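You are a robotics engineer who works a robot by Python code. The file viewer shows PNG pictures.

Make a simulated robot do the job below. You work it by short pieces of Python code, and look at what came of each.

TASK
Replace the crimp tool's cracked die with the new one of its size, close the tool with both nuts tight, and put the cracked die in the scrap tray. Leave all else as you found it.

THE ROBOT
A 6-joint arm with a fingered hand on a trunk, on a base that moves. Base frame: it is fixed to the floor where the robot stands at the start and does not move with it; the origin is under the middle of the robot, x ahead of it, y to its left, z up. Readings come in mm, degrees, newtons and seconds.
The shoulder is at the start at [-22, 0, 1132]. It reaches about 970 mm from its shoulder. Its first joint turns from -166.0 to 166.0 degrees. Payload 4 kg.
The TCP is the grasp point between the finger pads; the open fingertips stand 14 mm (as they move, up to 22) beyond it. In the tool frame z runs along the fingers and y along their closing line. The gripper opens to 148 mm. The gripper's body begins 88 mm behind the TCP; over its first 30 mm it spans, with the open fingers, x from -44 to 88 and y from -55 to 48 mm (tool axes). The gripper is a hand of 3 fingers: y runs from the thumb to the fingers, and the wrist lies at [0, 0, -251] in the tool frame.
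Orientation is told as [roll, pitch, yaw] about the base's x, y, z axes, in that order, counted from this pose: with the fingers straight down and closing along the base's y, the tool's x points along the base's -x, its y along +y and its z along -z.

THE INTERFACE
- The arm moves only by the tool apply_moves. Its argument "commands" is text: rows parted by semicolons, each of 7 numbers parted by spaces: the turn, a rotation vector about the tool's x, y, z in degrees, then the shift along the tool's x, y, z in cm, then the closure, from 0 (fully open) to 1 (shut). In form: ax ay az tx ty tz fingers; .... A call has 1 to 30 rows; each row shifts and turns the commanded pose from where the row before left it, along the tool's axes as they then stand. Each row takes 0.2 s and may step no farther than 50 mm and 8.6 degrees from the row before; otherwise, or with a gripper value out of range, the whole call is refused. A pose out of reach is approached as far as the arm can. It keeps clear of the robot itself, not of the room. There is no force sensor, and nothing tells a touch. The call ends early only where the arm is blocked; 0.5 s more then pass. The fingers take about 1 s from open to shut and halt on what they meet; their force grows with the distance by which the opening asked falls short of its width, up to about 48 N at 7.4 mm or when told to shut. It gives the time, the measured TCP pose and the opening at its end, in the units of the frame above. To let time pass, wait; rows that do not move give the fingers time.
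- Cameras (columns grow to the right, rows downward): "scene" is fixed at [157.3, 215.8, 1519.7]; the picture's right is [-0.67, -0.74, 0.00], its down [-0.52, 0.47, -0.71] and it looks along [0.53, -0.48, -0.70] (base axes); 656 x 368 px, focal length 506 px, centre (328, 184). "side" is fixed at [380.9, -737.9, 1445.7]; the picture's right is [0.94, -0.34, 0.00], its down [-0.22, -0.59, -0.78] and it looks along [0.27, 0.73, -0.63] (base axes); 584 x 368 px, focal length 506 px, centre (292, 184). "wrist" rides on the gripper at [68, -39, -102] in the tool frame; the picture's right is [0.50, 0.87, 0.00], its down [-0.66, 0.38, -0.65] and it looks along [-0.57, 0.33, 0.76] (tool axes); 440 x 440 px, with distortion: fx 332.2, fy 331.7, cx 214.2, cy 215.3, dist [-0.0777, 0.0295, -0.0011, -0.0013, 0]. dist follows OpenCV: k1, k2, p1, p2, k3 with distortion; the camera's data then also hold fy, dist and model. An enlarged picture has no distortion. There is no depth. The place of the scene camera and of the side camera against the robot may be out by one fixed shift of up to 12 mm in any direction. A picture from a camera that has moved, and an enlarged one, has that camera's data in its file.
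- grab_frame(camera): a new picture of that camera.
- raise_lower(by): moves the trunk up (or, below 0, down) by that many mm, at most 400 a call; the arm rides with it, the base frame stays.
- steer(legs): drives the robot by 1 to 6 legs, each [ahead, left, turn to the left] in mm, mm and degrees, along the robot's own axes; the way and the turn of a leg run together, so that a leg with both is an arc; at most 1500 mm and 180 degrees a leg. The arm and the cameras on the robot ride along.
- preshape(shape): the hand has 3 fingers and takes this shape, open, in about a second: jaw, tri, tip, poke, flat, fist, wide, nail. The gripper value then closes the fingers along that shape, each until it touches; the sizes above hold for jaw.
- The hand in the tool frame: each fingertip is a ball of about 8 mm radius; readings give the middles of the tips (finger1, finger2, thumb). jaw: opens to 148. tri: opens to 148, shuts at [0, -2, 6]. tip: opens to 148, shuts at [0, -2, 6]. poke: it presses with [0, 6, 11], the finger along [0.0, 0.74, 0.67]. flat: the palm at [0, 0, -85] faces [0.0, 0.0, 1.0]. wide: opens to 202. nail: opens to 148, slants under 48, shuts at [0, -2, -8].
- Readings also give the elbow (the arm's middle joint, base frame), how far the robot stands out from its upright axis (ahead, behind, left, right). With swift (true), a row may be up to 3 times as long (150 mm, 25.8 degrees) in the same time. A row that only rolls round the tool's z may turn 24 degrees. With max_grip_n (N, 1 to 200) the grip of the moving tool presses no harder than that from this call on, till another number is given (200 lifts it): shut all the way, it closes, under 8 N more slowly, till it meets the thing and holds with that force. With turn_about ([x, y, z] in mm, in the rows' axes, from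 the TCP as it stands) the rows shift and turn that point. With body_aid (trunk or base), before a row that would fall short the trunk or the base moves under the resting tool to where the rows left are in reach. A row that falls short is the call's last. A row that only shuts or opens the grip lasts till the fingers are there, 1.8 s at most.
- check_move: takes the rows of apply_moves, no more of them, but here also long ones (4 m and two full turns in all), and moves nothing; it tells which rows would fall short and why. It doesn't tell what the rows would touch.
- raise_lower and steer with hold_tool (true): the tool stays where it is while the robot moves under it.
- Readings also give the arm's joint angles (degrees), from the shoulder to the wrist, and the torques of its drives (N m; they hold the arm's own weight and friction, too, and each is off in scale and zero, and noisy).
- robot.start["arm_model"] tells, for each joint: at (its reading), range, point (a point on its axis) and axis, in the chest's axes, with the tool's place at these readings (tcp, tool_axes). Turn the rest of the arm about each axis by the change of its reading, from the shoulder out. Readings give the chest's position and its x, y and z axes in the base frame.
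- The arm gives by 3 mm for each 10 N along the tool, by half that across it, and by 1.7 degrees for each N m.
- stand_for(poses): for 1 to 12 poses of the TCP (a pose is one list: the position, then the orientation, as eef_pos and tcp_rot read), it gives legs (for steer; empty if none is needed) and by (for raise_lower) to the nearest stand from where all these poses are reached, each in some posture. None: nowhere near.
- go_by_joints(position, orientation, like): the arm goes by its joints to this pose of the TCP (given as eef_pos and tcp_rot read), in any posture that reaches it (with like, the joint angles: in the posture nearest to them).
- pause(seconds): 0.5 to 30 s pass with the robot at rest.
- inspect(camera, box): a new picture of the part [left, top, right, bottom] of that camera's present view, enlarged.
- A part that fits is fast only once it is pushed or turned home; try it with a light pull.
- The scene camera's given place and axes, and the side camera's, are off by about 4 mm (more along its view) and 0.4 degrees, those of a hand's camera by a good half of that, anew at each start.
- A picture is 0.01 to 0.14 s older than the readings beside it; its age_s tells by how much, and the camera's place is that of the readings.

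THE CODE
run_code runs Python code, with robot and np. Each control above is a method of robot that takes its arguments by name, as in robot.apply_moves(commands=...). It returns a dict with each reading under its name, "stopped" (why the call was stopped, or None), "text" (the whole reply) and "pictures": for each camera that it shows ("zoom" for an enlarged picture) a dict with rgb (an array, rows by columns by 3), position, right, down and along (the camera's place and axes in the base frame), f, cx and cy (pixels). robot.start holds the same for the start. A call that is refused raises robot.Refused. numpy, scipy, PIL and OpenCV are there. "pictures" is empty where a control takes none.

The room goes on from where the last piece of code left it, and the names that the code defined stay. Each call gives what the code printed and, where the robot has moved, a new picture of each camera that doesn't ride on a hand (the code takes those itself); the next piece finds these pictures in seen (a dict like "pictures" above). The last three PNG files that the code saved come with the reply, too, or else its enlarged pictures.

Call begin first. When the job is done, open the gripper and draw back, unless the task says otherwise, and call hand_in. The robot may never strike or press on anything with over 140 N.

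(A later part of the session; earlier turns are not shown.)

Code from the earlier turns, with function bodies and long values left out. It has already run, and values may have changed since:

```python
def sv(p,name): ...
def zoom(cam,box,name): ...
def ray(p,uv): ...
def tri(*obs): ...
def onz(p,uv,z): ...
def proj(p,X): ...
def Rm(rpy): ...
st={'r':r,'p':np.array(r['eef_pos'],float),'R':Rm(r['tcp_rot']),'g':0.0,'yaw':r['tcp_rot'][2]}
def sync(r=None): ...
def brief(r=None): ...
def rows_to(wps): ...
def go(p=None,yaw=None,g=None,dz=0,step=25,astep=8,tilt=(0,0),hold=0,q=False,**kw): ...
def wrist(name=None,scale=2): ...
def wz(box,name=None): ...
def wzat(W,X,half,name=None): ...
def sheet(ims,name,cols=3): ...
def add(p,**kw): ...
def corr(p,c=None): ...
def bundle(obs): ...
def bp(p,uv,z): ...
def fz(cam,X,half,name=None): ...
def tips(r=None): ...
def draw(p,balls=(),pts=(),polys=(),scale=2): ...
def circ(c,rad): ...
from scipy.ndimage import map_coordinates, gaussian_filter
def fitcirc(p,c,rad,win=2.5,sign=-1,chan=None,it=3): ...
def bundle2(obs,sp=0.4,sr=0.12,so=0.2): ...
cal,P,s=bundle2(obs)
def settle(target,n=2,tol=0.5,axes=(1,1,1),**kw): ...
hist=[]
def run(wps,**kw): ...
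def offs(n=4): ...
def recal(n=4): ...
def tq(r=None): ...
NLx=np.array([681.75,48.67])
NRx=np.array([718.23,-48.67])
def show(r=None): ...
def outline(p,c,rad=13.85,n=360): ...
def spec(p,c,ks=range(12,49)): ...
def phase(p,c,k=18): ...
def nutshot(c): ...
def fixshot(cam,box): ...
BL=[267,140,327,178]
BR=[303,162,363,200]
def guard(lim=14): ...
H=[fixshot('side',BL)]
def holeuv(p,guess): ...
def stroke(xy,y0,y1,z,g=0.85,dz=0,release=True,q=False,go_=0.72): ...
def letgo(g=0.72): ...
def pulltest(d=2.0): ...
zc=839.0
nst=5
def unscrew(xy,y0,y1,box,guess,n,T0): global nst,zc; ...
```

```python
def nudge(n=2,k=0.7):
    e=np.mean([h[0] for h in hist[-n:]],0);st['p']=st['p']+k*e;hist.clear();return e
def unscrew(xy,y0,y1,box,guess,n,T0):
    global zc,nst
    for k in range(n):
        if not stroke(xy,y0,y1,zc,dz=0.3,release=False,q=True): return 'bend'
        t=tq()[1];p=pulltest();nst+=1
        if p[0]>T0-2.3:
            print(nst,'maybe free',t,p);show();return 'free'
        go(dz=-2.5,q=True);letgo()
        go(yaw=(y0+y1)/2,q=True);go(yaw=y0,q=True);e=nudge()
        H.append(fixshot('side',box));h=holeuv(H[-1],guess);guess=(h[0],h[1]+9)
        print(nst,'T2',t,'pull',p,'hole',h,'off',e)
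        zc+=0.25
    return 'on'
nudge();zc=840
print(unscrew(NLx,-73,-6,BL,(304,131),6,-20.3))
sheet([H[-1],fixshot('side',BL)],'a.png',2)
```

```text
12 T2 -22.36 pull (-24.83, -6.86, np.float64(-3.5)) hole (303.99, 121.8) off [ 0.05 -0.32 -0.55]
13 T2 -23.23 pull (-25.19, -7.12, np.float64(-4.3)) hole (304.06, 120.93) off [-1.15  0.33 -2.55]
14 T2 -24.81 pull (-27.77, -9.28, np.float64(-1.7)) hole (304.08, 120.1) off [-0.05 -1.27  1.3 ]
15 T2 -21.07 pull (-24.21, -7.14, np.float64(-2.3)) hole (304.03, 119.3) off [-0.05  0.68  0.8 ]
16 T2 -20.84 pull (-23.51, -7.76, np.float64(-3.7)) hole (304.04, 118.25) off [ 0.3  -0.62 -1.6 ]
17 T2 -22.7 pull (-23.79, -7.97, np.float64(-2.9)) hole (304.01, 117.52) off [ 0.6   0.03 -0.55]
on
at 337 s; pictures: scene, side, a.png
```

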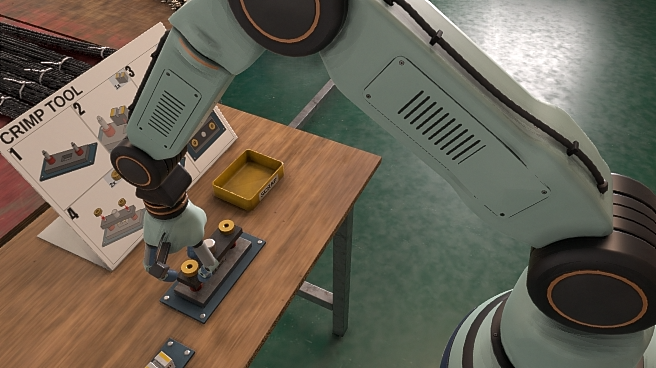

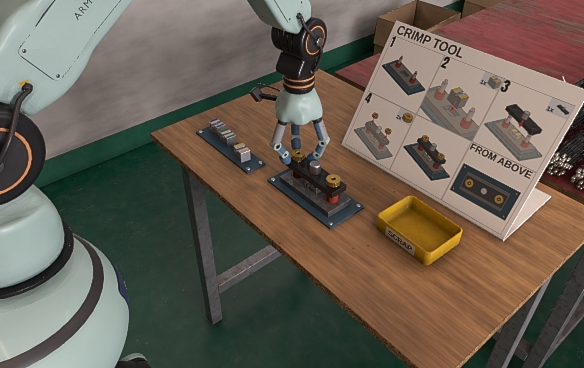

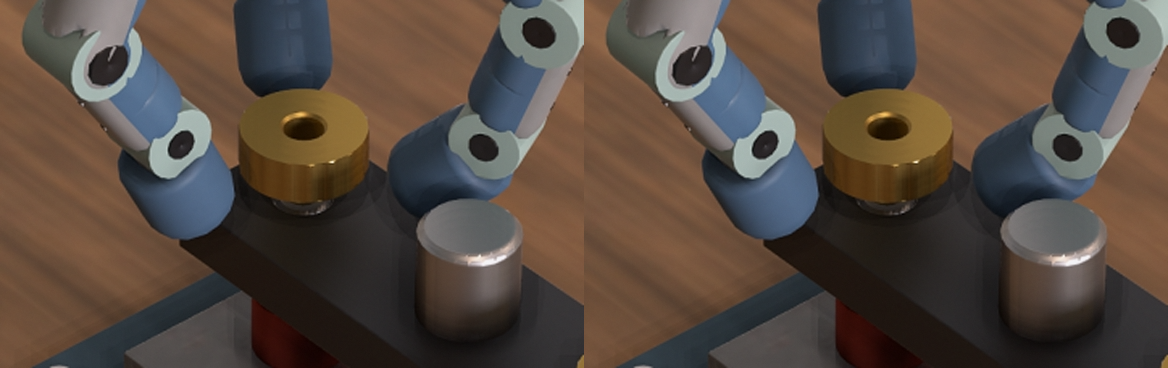

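```python
print(unscrew(NLx,-73,-6,BL,(304,126),6,-20.3))
sheet([H[-1],fixshot('side',BL)],'a.png',2)
```

```text
18 T2 -24.71 pull (-27.02, -8.31, np.float64(-2.5)) hole (304.06, 116.53) off [ 0.5   0.53 -0.1 ]
19 T2 -23.0 pull (-23.99, -8.39, np.float64(-2.9)) hole (304.02, 115.72) off [-0.15  1.43 -1.1 ]
20 T2 -21.52 pull (-23.08, -5.2, np.float64(-3.6)) hole (304.11, 114.89) off [ 0.7  -0.32 -0.4 ]
21 maybe free -19.7 (-19.27, -4.94, np.float64(-1.3))
cmd [681.8  48.7 844.6] -6.0 | [681.2, 49.8, 843.2] [0.1, -0.2, -6.5] w 26.8 [[16.7, 10.0, 4.3], [-15.0, 9.6, 3.7], [0.2, -17.9, 5.4]] T2,4,6,7 [-19.27, -4.94, 0.36, 0.17]
free
at 381 s; pictures: scene, side, a.png
```

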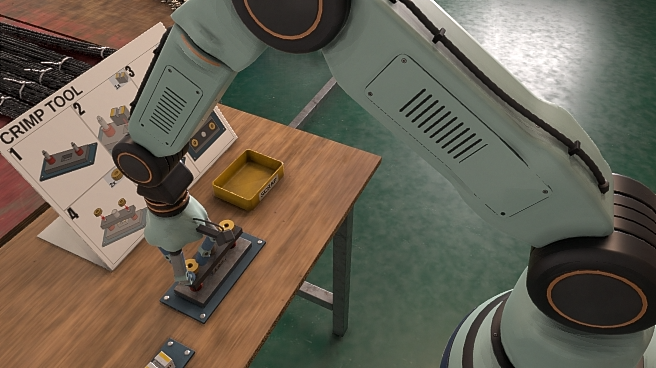

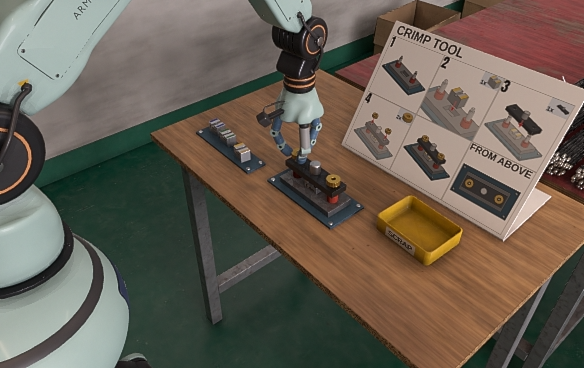

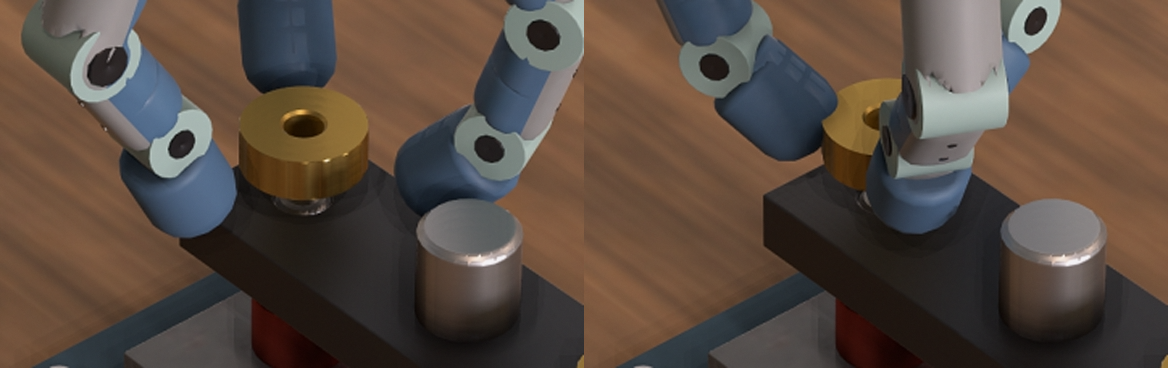

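```python
go(dz=4,step=2,q=True);show()
go(dz=26,step=5,q=True);show()
go(yaw=-73,q=True)
a=fz('side',[*NLx,845],32);b=fz('scene',[*NLx,845],40);sheet([a,b],'a.png',2)
Z=wz([110,70,310,270]);sheet([draw(Z)],'b.png',1)
tcp=np.array(st['r']['eef_pos']);print(fitcirc(Z,tcp+[0,0,0],13.85,3))
```

```text
cmd [681.8  48.7 848.6] -6.0 | [679.4, 47.2, 848.3] [0.1, -0.2, -6.5] w 26.8 [[16.7, 10.0, 4.3], [-15.0, 9.6, 3.7], [0.2, -17.9, 5.4]] T2,4,6,7 [-20.32, -6.16, 0.1, 0.2]
cmd [681.8  48.7 874.6] -6.0 | [680.7, 48.4, 874.3] [0.1, -0.2, -6.5] w 21.8 [[16.5, 8.7, 5.6], [-15.6, 9.9, 5.7], [0.5, -18.8, 6.1]] T2,4,6,7 [-19.07, -5.32, 0.1, 0.17]
(array([679.372,  48.868, 874.8  ]), np.float64(11.994727591174893), 0.2777777777777778, array([209.111, 273.023]))
at 386 s; pictures: scene, side, a.png, b.png
```

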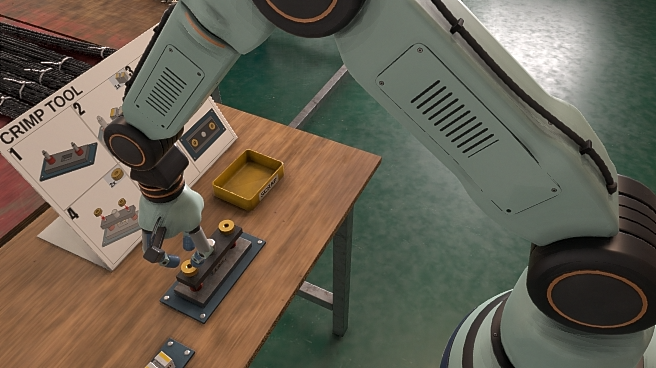

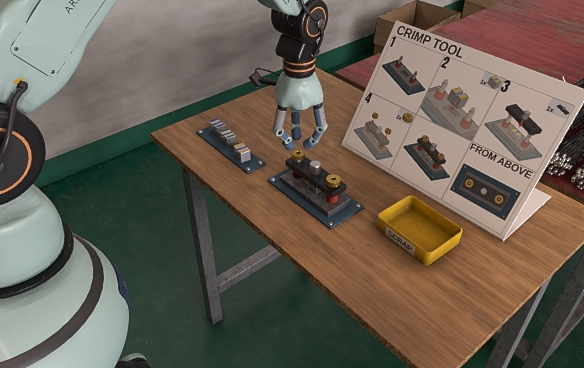

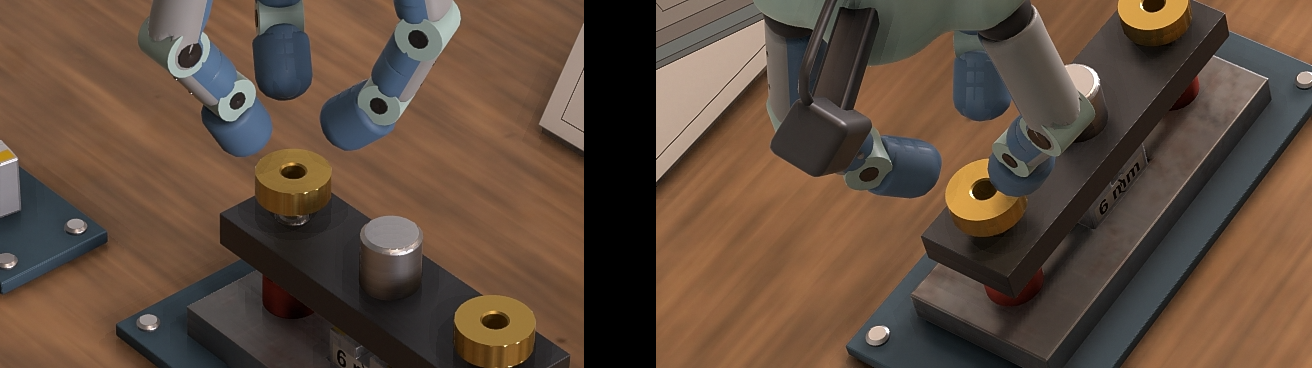

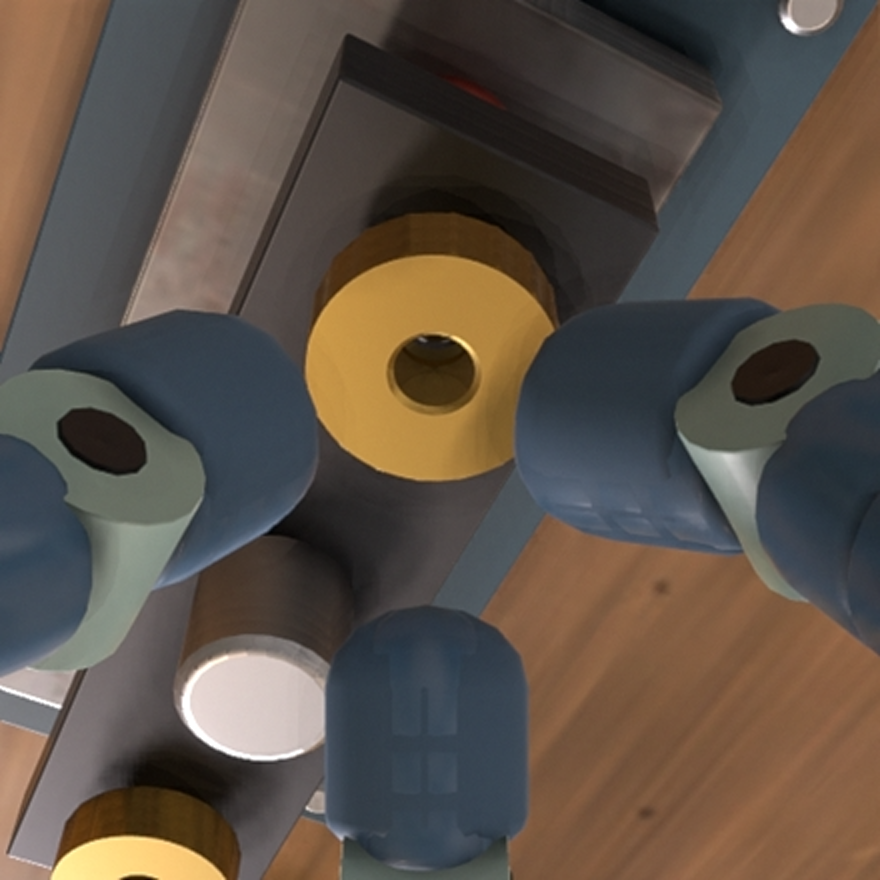

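```python
h=fixshot('side',BL);print(holeuv(h,(304,123)),holeuv(H[-1],(304,123)))
sheet([H[-1],h],'a.png',2)
r=robot.inspect(camera='side',box=[283,150,313,170]);sv(r['pictures']['zoom'],'b.png')
print(fitcirc(Z,[*NLx,842],13.85,3))
```

```text
(304.37, 113.86) (304.11, 114.89)
(array([681.205,  48.355, 842.   ]), np.float64(13.707611647000165), 0.8333333333333334, array([216.425, 186.786]))
at 386 s; pictures: a.png, b.png
```

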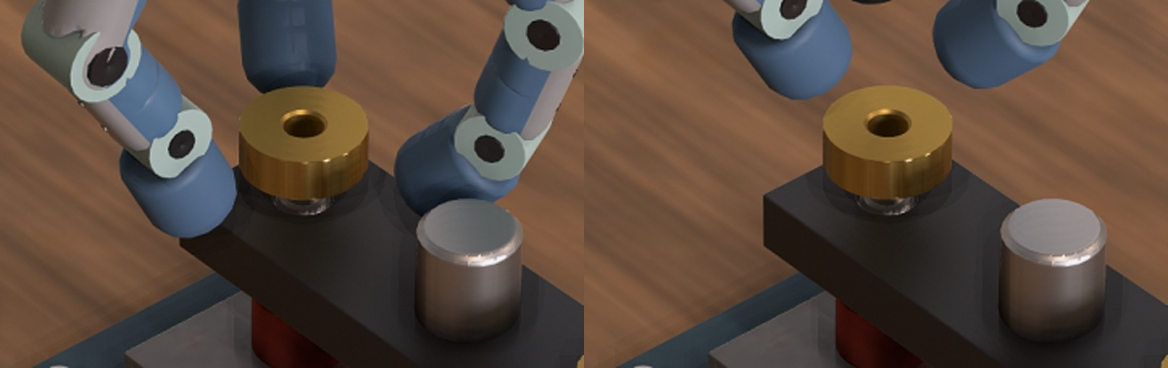

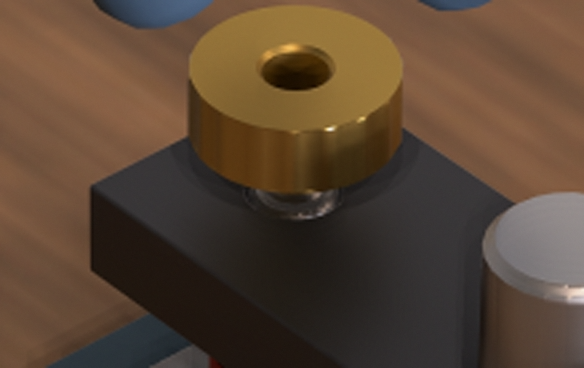

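```python
go(g=0.72,hold=3,q=True);go([*NLx,850],q=True,step=8);go([*NLx,838],q=True,step=4);show();nudge(2)
stroke(NLx,-73,-40,837.5,g=0.86,dz=0.2,release=False)
ims=[fixshot('side',BL)]
for i in range(3):
    print(pulltest(2));show();ims.append(fixshot('side',BL))
    if tq()[1]<-24.5: break
sheet(ims,'a.png',2)
Z=wz([130,110,290,270],'b.png')
```

```text
cmd [681.8  48.7 838. ] -73.0 | [680.9, 47.2, 836.7] [-0.1, -0.2, -73.4] w 40.7 [[24.5, 14.3, 5.8], [-24.4, 14.6, 6.1], [-0.1, -28.9, 6.2]] T2,4,6,7 [-21.24, -4.93, -0.05, 0.19]
cmd [681.8  48.7 837.7] -40.0 | [682.3, 48.4, 836.9] [-0.1, -0.2, -40.1] w 26.3 [[17.5, 9.7, 5.9], [-15.3, 9.3, 5.1], [0.3, -17.8, 4.8]] T2,4,6,7 [-21.62, -6.11, -0.49, 0.21]
(-19.71, -4.8, np.float64(0.2))
cmd [681.8  48.7 839.7] -40.0 | [682.3, 48.8, 839.9] [0.1, -0.2, -40.3] w 26.2 [[17.5, 9.7, 5.9], [-15.3, 9.3, 5.1], [0.3, -17.8, 4.8]] T2,4,6,7 [-19.71, -4.8, 0.07, 0.14]
(-20.5, -5.77, np.float64(0.7))
cmd [681.8  48.7 841.7] -40.0 | [682.1, 50.0, 842.4] [0.1, -0.2, -40.3] w 26.3 [[17.5, 9.7, 5.9], [-15.2, 9.2, 5.4], [0.3, -17.8, 4.8]] T2,4,6,7 [-20.5, -5.77, 0.12, 0.14]
(-20.99, -5.3, np.float64(0.6))
cmd [681.8  48.7 843.7] -40.0 | [682.6, 50.2, 844.3] [0.1, -0.2, -40.3] w 26.3 [[17.5, 9.7, 5.9], [-15.2, 9.2, 5.4], [0.3, -17.8, 4.8]] T2,4,6,7 [-20.99, -5.3, 0.11, 0.22]
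at 396 s; pictures: scene, side, a.png, b.png
```

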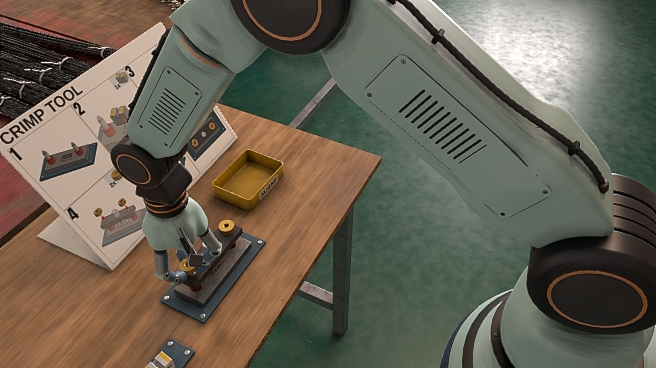

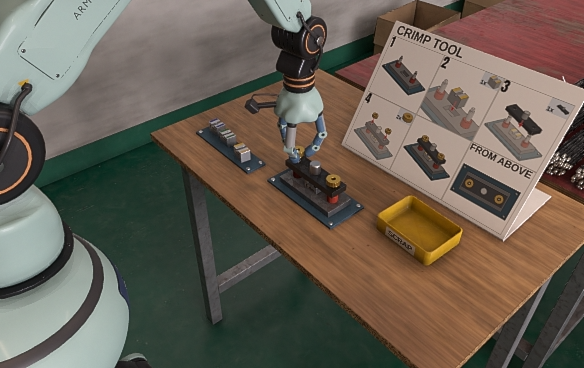

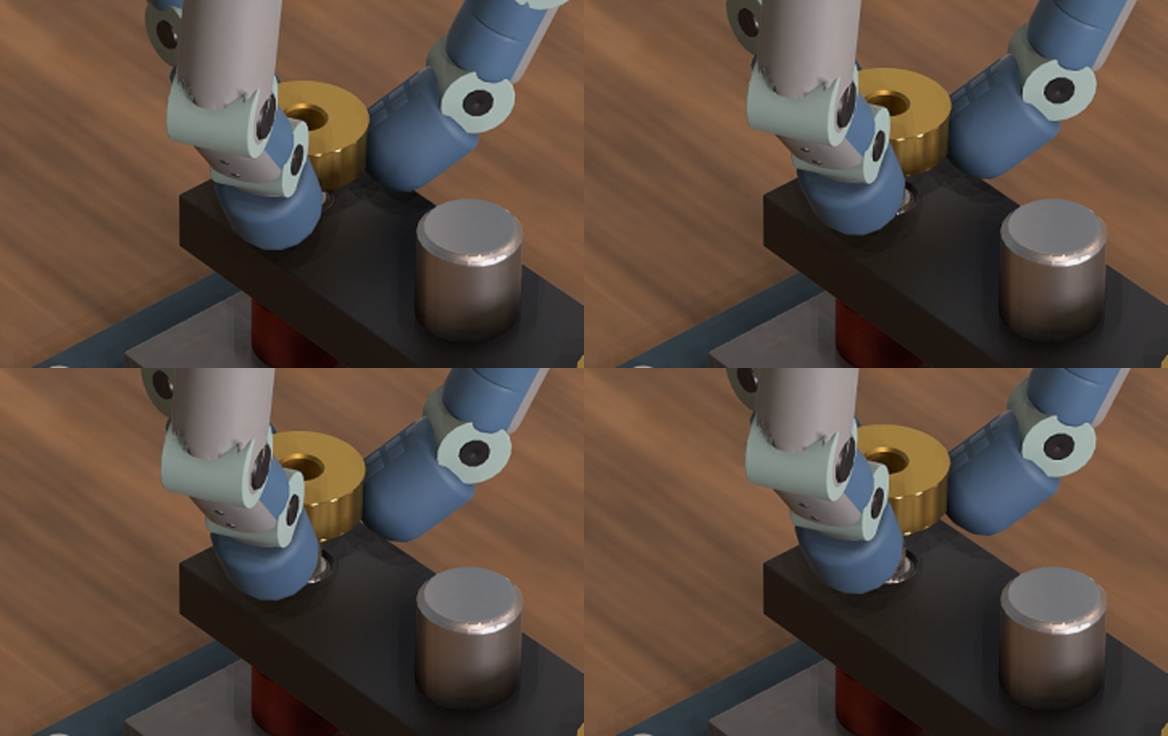

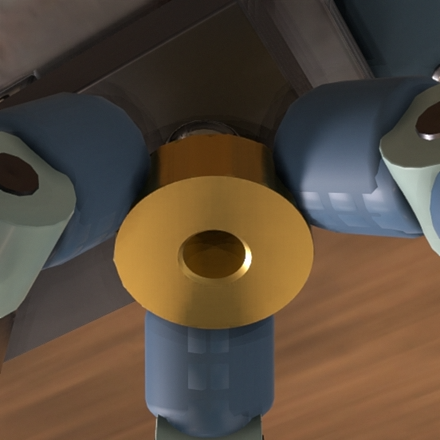

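```python
go(dz=8,step=2,q=True);show();Za=wz([130,110,290,270])
go(dz=25,step=5,q=True);go(yaw=-75,q=True,astep=5);show();Zb=wz([130,110,290,270])
sheet([Za,Zb],'b.png',2)
a=fz('side',[*NLx,855],32);b=fz('scene',[*NLx,855],40);sheet([a,b],'a.png',2)
def intool(p,dzs=np.arange(-2,10.1,1)):
    out=[]
    for dz in dzs:
        c=p['tcp']+[0,0,dz];f=fitcirc(p,c,13.85,4)
        if f: out.append((dz,np.round((f[0]-p['tcp'])@Rm(p['rot']),2),round(f[1],2),round(f[2],2)))
    return out
for o in intool(Zb,[2,4,6,8]): print(o)
r=robot.inspect(camera='side',box=[283,150,313,170]);sv(r['pictures']['zoom'],'c.png')
```

```text
cmd [681.8  48.7 851.7] -40.0 | [681.1, 47.9, 853.2] [0.1, -0.2, -40.3] w 26.2 [[17.5, 9.7, 5.9], [-15.2, 9.2, 5.4], [0.3, -17.8, 4.8]] T2,4,6,7 [-20.53, -5.42, 0.17, 0.13]
cmd [681.8  48.7 876.7] -75.0 | [682.3, 49.6, 876.7] [-0.1, -0.3, -75.5] w 26.2 [[17.5, 9.7, 5.9], [-15.2, 9.2, 5.4], [0.3, -17.8, 4.8]] T2,4,6,7 [-19.47, -5.77, 0.03, 0.15]
(2, array([-2.15,  0.01, -1.99]), np.float64(13.94), 1.0)
(4, array([-0.74, -0.76, -3.99]), np.float64(13.67), 1.0)
(6, array([ 0.67, -1.52, -6.  ]), np.float64(13.38), 1.0)
(8, array([ 2.08, -2.29, -8.01]), np.float64(13.1), 1.0)
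at 400 s; pictures: scene, side, b.png, a.png, c.png
```

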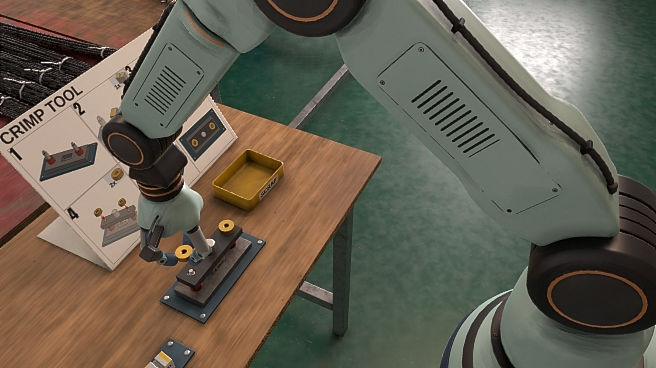

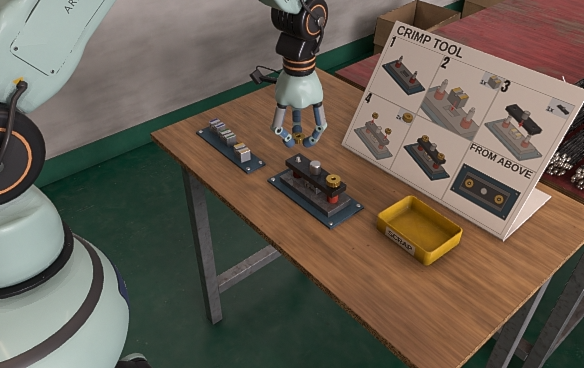

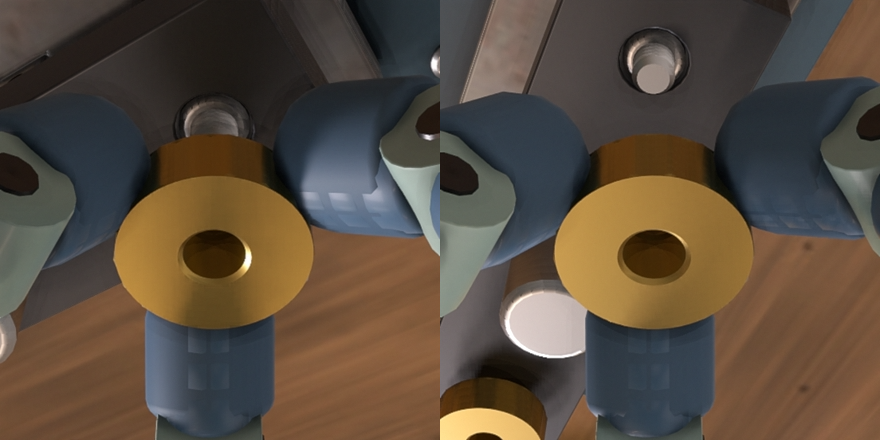

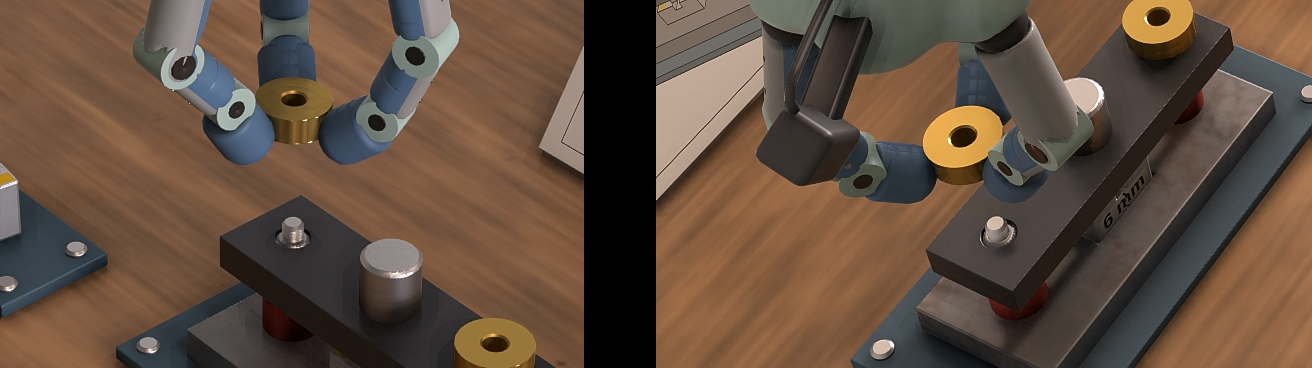

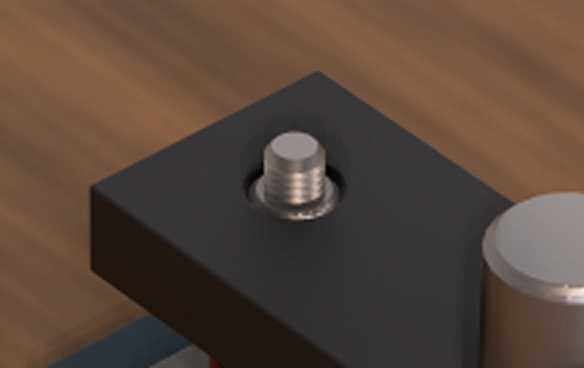

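```python
ang=np.radians(20.54);nh=np.array([np.cos(ang),np.sin(ang)]);th=np.array([-np.sin(ang),np.cos(ang)])
def TW(n,t): return np.array([700.,0])+n*nh+t*th
def WT(xy): d=np.array(xy[:2])-[700.,0];return np.array([d@nh,d@th])
def lower(zmin,step=1.0,dT=2.2,verbose=True,base=None):
    Ts=[];
    while st['p'][2]-step>=zmin-1e-6:
        r=go(dz=-step,q=True,hold=1);T=r['joint torques'][1]
        if verbose: print(round(st['p'][2],1),r['eef_pos'],T,r['joint torques'][3],[f[2] for f in r['fingertips']])
        b=base if base is not None else (np.mean(Ts[:3]) if len(Ts)>=2 else None)
        if b is not None and T>b+dT: return True
        Ts.append(T)
    return False
PA=TW(70,220);PB=TW(70,150);print(PA,PB)
go([*PA,875],step=15);go([*PA,800],step=10,hold=1);go([*PA,782],step=5,hold=1);nudge(2)
go([*PA,781],q=True)
print(lower(766))
a=fz('side',[*PA,775],32,'a.png');Z=wz([130,110,290,270],'b.png')
```

```text
[688.36  230.574] [712.921 165.024]
t 403.5 pos [689.6, 231.3, 875.4] rot [0.1, -0.2, -75.5] w 25.9 j7 28.0 err [1.2 0.7 0.4] stop None
t 405.5 pos [689.9, 231.1, 800.7] rot [0.1, -0.1, -75.5] w 25.9 j7 28.1 err [1.5 0.5 0.7] stop None
t 406.5 pos [689.7, 231.7, 782.6] rot [0.1, -0.1, -75.5] w 25.9 j7 28.2 err [1.3 1.1 0.6] stop None
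780.0 [687.7, 230.4, 779.6] -24.2 -6.52 [5.9, 5.4, 5.0]
779.0 [688.8, 229.3, 777.7] -24.41 -6.25 [5.9, 5.4, 5.0]
778.0 [688.9, 229.4, 777.9] -24.29 -6.14 [5.9, 5.4, 5.0]
777.0 [688.4, 230.7, 776.9] -23.61 -5.91 [5.9, 5.4, 5.0]
776.0 [688.5, 230.6, 776.9] -24.45 -6.23 [5.9, 5.4, 5.0]
775.0 [688.5, 231.2, 776.0] -24.8 -6.15 [5.9, 5.4, 5.0]
774.0 [688.9, 229.2, 773.3] -24.74 -6.18 [5.9, 5.4, 5.0]
773.0 [688.9, 229.2, 773.0] -22.73 -5.58 [4.9, 5.4, 5.0]
772.0 [689.1, 231.0, 774.2] -21.01 -5.01 [4.9, 4.3, 4.7]
True
at 412 s; pictures: scene, side, a.png, b.png
```

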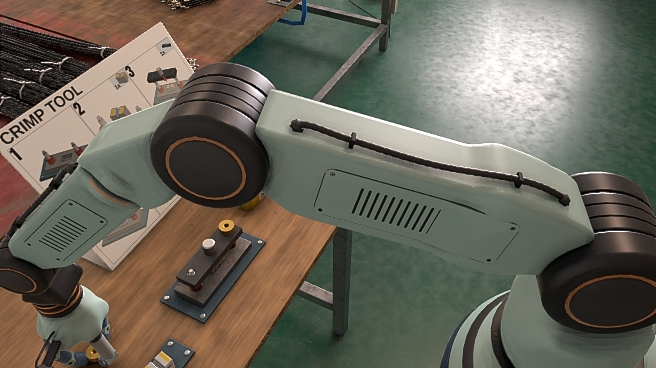

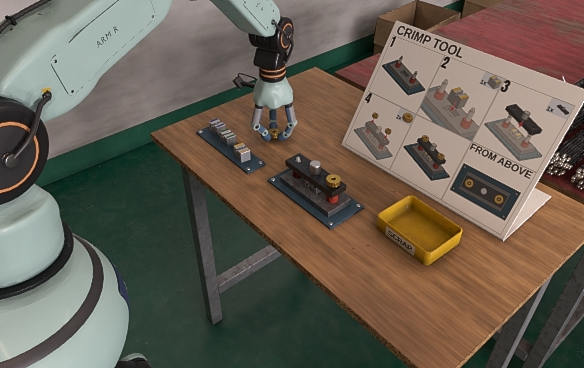

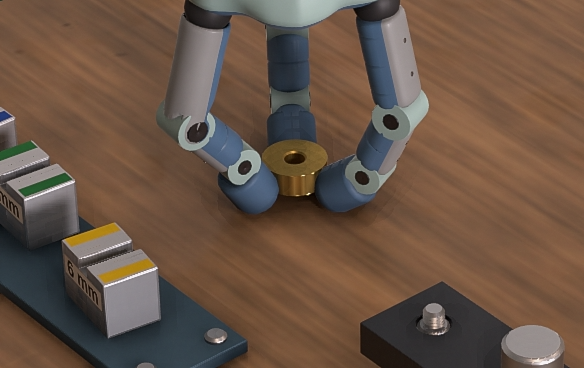

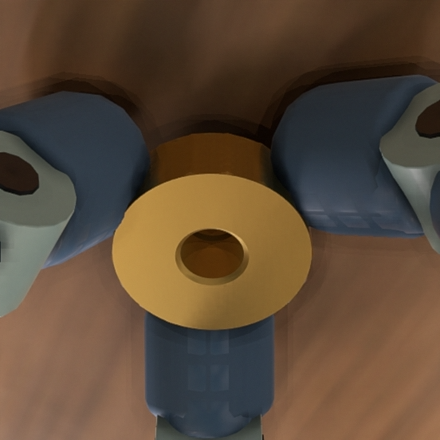

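```python
go(dz=1.3,q=True)
go(g=0.82,hold=3,q=True);go(g=0.78,hold=3,q=True);letgo(0.72);show()
Z=wz([130,110,290,270])
go(dz=40,step=8,q=True)
a=fz('side',[*PA,770],20,'a.png');Z2=nutshot([*PA,774]);sheet([Z,Z2],'b.png',2)
for zz in(770,772,774,776): print(fitcirc(Z,[*PA,zz],13.85,4),fitcirc(Z2,[*PA,zz],13.85,4))
```

```text
cmd [688.4 230.6 773.3] -75.0 | [689.2, 231.5, 774.3] [0.3, 0.1, -75.5] w 41.3 [[26.8, 15.3, 5.7], [-27.2, 15.3, 5.9], [-0.3, -30.2, 7.5]] T2,4,6,7 [-19.55, -4.22, 0.23, 0.12]
(array([688.416, 229.462, 770.   ]), np.float64(14.328832132893384), 0.18055555555555555, array([198.794, 212.887])) (array([688.039, 227.159, 770.   ]), np.float64(14.296571072506643), 1.0, array([168.299, 224.081]))
(array([688.646, 227.053, 772.   ]), np.float64(14.218805265759825), 1.0, array([188.359, 231.425])) (array([687.292, 228.006, 772.   ]), np.float64(14.100739111627323), 1.0, array([168.304, 224.071]))
(array([687.649, 228.203, 774.   ]), np.float64(13.953043930385439), 1.0, array([188.359, 231.436])) (array([686.549, 228.851, 774.   ]), np.float64(13.906885895567108), 1.0, array([168.316, 224.085]))
(array([686.654, 229.348, 776.   ]), np.float64(13.679460951249387), 1.0, array([188.345, 231.471])) (array([685.809, 229.688, 776.   ]), np.float64(13.705678826040371), 1.0, array([168.307, 224.161]))
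at 418 s; pictures: scene, side, a.png, b.png
```

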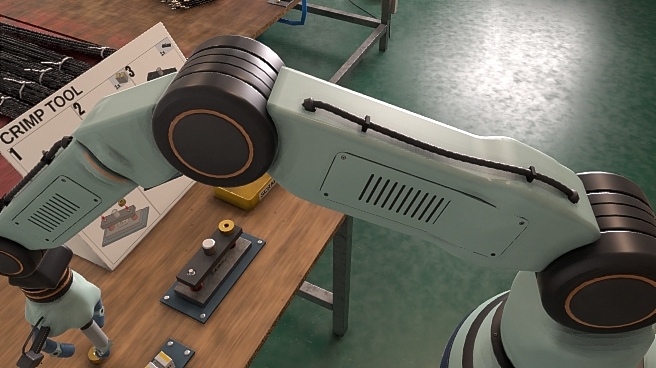

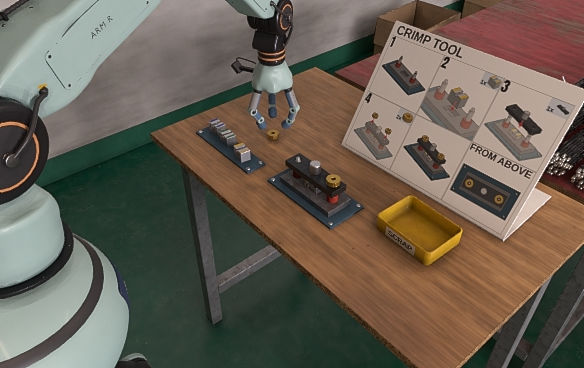

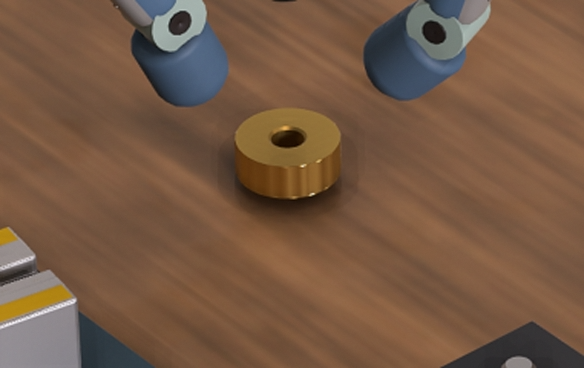

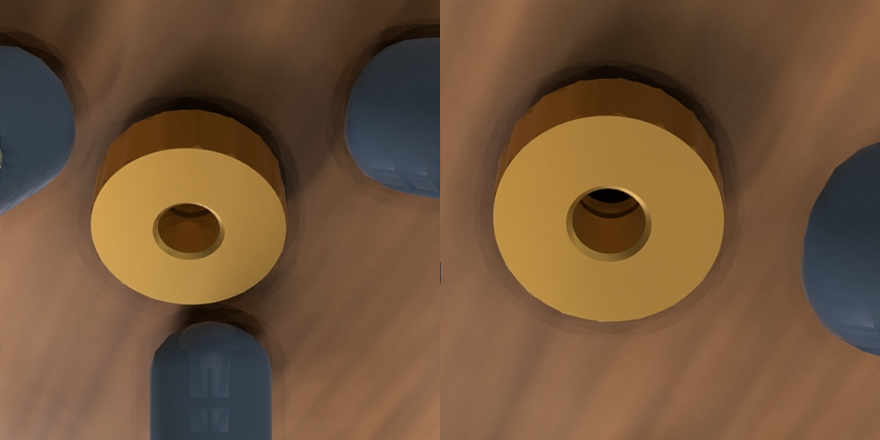

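```python
NUT_A=np.array([686.9,228.7])
go([None,None,880],q=True);go([*NRx,880],yaw=-133,q=True);go([*NRx,860],q=True,hold=1);go([*NRx,850],q=True,hold=1);nudge(2)
Z=nutshot(P['NR']);print(fitcirc(Z,P['NR'],13.85,3),phase(Z,P['NR']))
HR0=fixshot('side',BR)
go([*NRx,842],q=True,step=4);go([*NRx,836.5],q=True,step=3,hold=1);show()
go(g=0.86,hold=4,q=True);show()
ims=[wz([130,110,290,270])]
for y in (-128,-123,-118,-113,-108):
    r=go(yaw=y,q=True,astep=5);show();ims.append(wz([130,110,290,270]));a=guard();print(np.round(a,1))
    if max(np.abs(a))>15: break
sheet(ims,'a.png')
```

```text
(array([717.829, -48.52 , 836.57 ]), np.float64(13.589893089864843), 0.9861111111111112, array([180.957, 222.612])) (np.float64(0.011), -0.1)
cmd [718.2 -48.7 836.5] -133.0 | [716.8, -49.3, 836.4] [-0.2, 0.2, -133.1] w 39.1 [[25.2, 13.6, 6.1], [-24.8, 15.0, 7.1], [-0.6, -28.9, 7.0]] T2,4,6,7 [-19.5, -5.19, -0.04, 0.12]
cmd [718.2 -48.7 836.5] -133.0 | [716.6, -48.9, 835.9] [-0.2, 0.2, -133.1] w 24.4 [[17.7, 10.2, 5.0], [-16.1, 8.8, 4.5], [-0.2, -17.8, 5.1]] T2,4,6,7 [-21.93, -6.06, -0.18, 0.15]
cmd [718.2 -48.7 836.5] -128.0 | [716.7, -48.6, 836.0] [-0.1, 0.2, -128.6] w 24.4 [[17.7, 10.2, 5.0], [-17.1, 7.2, 5.8], [-0.2, -17.8, 5.1]] T2,4,6,7 [-21.14, -5.42, 0.03, 0.12]
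[-0.   7.2]
cmd [718.2 -48.7 836.5] -123.0 | [716.7, -48.4, 835.8] [0.1, 0.0, -123.5] w 24.3 [[15.9, 10.8, 5.3], [-17.1, 7.2, 5.8], [0.8, -17.2, 4.2]] T2,4,6,7 [-21.77, -5.79, 0.08, -0.07]
[4.2 7.2]
cmd [718.2 -48.7 836.5] -118.0 | [716.6, -47.1, 835.4] [0.1, 0.1, -118.7] w 24.3 [[14.7, 11.5, 4.5], [-18.7, 6.4, 5.2], [0.8, -17.2, 4.2]] T2,4,6,7 [-21.56, -6.67, -0.32, -0.13]
[ 8.  11.1]
cmd [718.2 -48.7 836.5] -113.0 | [716.5, -47.3, 835.5] [-0.2, 0.0, -114.0] w 24.3 [[16.2, 11.7, 4.7], [-18.7, 6.4, 5.2], [0.8, -17.2, 4.2]] T2,4,6,7 [-21.86, -6.62, -0.46, -0.2]
[ 5.8 11.1]
cmd [718.2 -48.7 836.5] -108.0 | [715.5, -50.0, 834.8] [0.2, -0.2, -108.7] w 24.3 [[18.9, 5.7, 3.9], [-14.1, 10.7, 5.6], [0.8, -17.2, 4.2]] T2,4,6,7 [-23.54, -8.67, -1.28, 0.01]
[-13.2  -7.2]
at 430 s; pictures: scene, side, a.png
```

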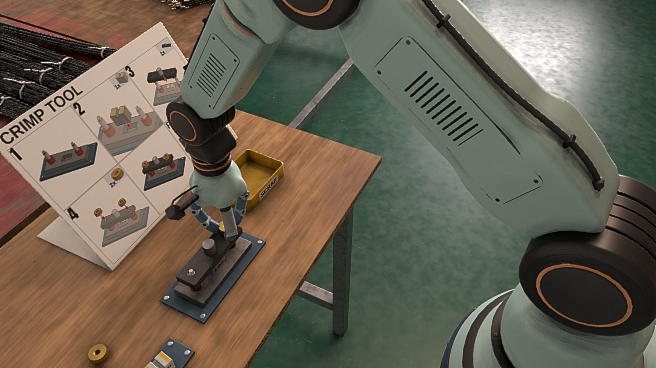

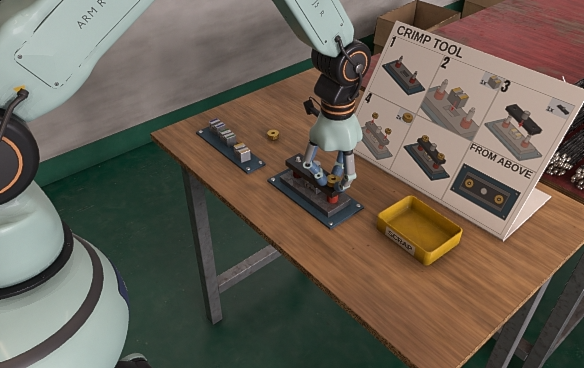

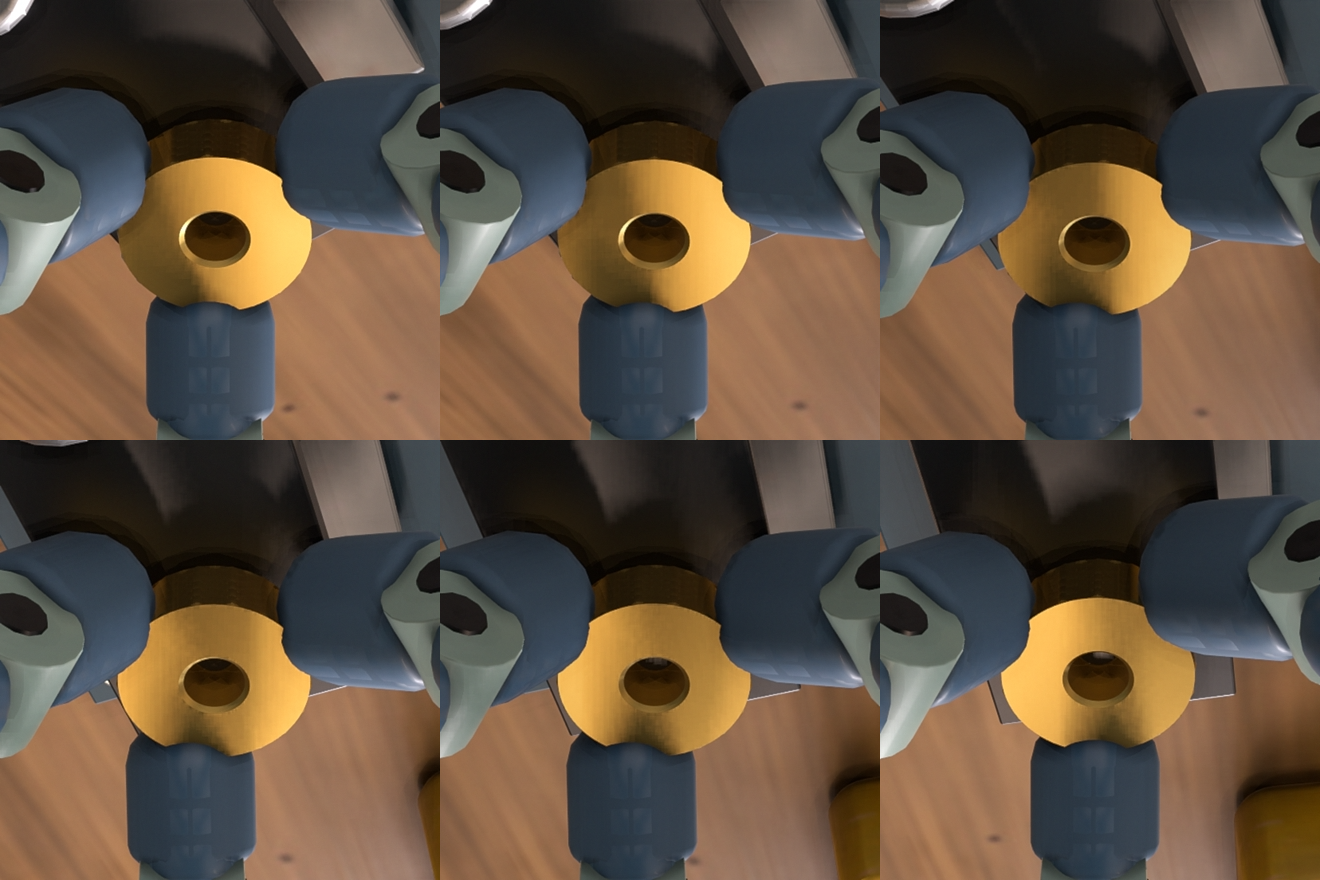

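```python
letgo();go(dz=0.7,q=True);go(yaw=-66,q=True);go(yaw=-67,q=True);nudge()
HR=[fixshot('side',BR)];sv(HR[0],'b.png')
def unscrew2(xy,y0,y1,box,guess,n,T0,pull_from=17):
    global zc,nst
    for k in range(n):
        if not stroke(xy,y0,y1,zc,dz=0.2,release=False,q=True): return 'bend'
        nst+=1;t=tq()[1];p=None
        if nst>=pull_from:
            p=pulltest(2.5)
            if p[0]>T0-2.0:
                print(nst,'maybe free',t,p);show();return 'free'
            go(dz=-2.7,q=True)
        letgo();HR.append(fixshot('side',box));h=holeuv(HR[-1],guess);guess=(h[0],h[1]+9)
        go(yaw=(y0+y1)/2,q=True);go(yaw=y0,q=True);e=nudge(2,0.5)
        print(nst,'T2',t,'pull',p,'hole',h,'off',e)
    return 'on'
print(proj(HR[0],P['NR']))
zc=837.3;nst=0
print(unscrew2(NRx,-133,-66,BR,(294,172),2,-20.3))
sheet([HR0,HR[-1]],'a.png',2)
```

```text
[291.081 194.09 ]
1 T2 -21.88 pull None hole (295.94, 151.56) off [0.32 0.12 0.95]
not open 22.129203841183436
2 T2 -21.44 pull None hole (296.71, 150.43) off [-0.13 -0.83 -1.65]
on
at 459 s; pictures: scene, side, b.png, a.png
```

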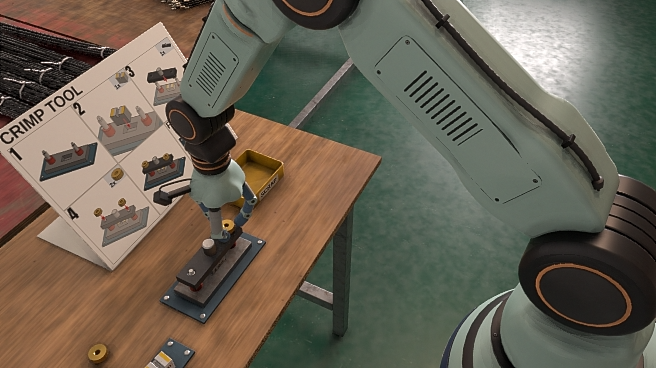

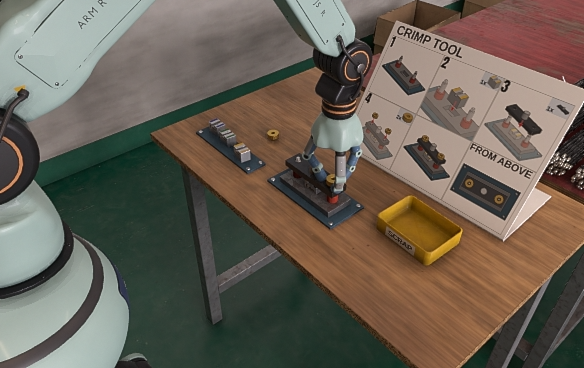

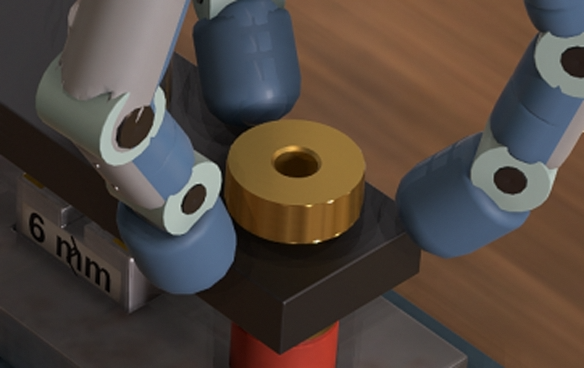

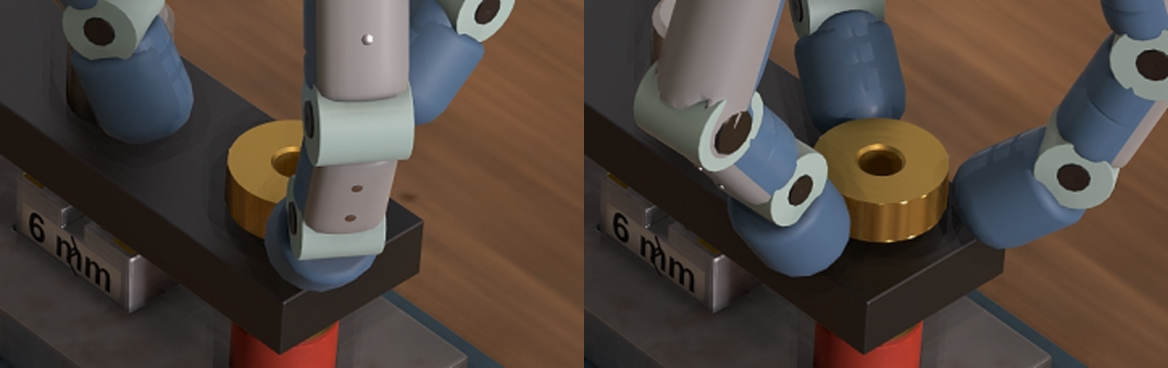

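```python
def letgo(g=0.72):
    want=(148*(1-g))/2+8-2.5
    for gg in (g,g-0.04,g-0.07):
        r=go(g=gg,hold=4,q=True)
        f=np.array(r['fingertips']);rad=np.linalg.norm(f[:,:2],axis=1).mean()
        if rad>want: break
    else: print('not open',rad)
    if gg!=g: go(g=g,hold=2,q=True)
print(unscrew2(NRx,-133,-66,BR,(296,159),8,-20.3))
sheet([HR[0],HR[-1]],'a.png',2)
```

```text
3 T2 -20.87 pull None hole (296.87, 149.33) off [-0.43 -0.88 -0.15]
4 T2 -24.82 pull None hole (296.83, 148.4) off [ 0.82  0.37 -0.35]
5 T2 -20.33 pull None hole (296.86, 147.33) off [0.37 0.37 0.45]
6 T2 -22.1 pull None hole (296.96, 146.6) off [-0.28 -0.63  0.35]
7 T2 -20.67 pull None hole (297.07, 145.42) off [-0.03  0.52 -1.1 ]
8 T2 -21.12 pull None hole (297.04, 144.64) off [-0.58  0.97 -0.4 ]
9 T2 -20.08 pull None hole (297.11, 143.67) off [ 0.12 -0.38 -0.8 ]
10 T2 -24.14 pull None hole (297.2, 142.79) off [ 0.62 -0.08  0.45]
on
at 540 s; pictures: scene, side, a.png
```

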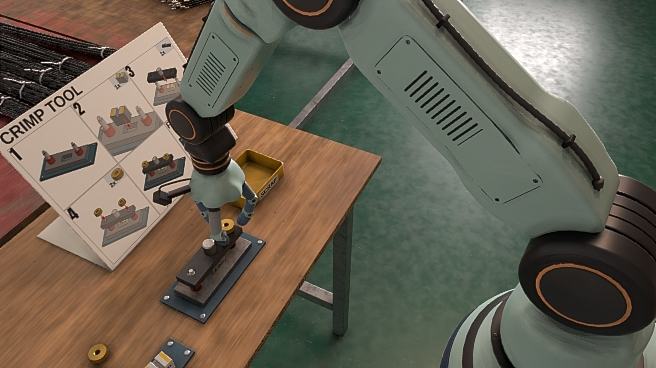

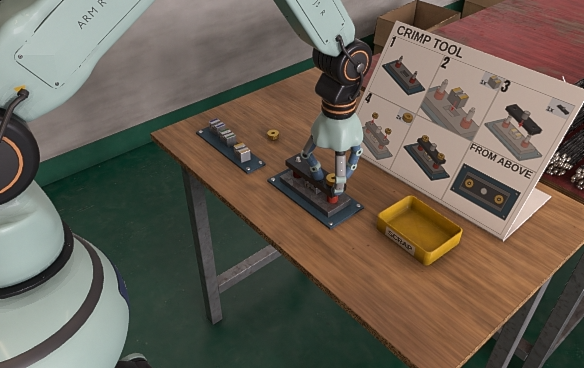

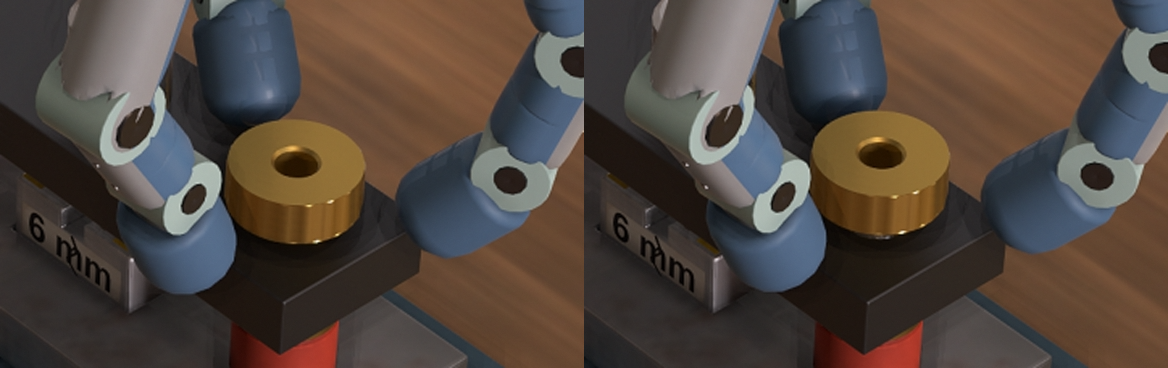

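```python
zc=837.8
print(unscrew2(NRx,-133,-66,BR,(297,151),13,-20.3,pull_from=19))
sheet([HR[-1],fixshot('side',BR)],'a.png',2);Z=wz([130,110,290,270],'b.png')
```

```text
11 T2 -22.68 pull None hole (297.29, 142.12) off [-1.03  0.02 -0.2 ]
12 T2 -23.13 pull None hole (297.41, 141.19) off [ 1.47  0.47 -0.9 ]
13 T2 -23.27 pull None hole (297.43, 140.36) off [ 0.32 -0.53 -1.45]
14 T2 -24.43 pull None hole (297.51, 139.3) off [-0.38 -0.18 -0.75]
15 T2 -22.73 pull None hole (297.48, 138.42) off [ 0.12 -0.53 -0.75]
16 T2 -23.6 pull None hole (297.61, 137.41) off [-1.33  0.22 -0.35]
17 T2 -22.84 pull None hole (297.58, 136.46) off [ 1.42 -0.18 -0.15]
18 T2 -23.44 pull None hole (297.76, 135.48) off [-1.38  1.77  0.5 ]
19 T2 -22.36 pull (-24.26, -7.43, np.float64(-2.7)) hole (297.76, 134.48) off [-0.88 -0.83 -0.7 ]
20 T2 -23.63 pull (-26.91, -9.15, np.float64(-2.2)) hole (297.89, 133.8) off [ 0.52 -0.73 -0.25]
21 T2 -20.37 pull (-24.25, -6.79, np.float64(-2.9)) hole (298.03, 132.8) off [ 0.12  0.57 -0.3 ]
22 maybe free -21.56 (-20.44, -4.99, np.float64(-1.4))
cmd [718.2 -48.7 840.5] -66.0 | [720.0, -49.0, 839.1] [0.0, -0.3, -67.2] w 26.4 [[16.4, 9.0, 5.0], [-16.9, 10.2, 5.3], [0.2, -17.8, 4.0]] T2,4,6,7 [-20.44, -4.99, 0.05, 0.15]
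free
at 670 s; pictures: scene, side, a.png, b.png
```

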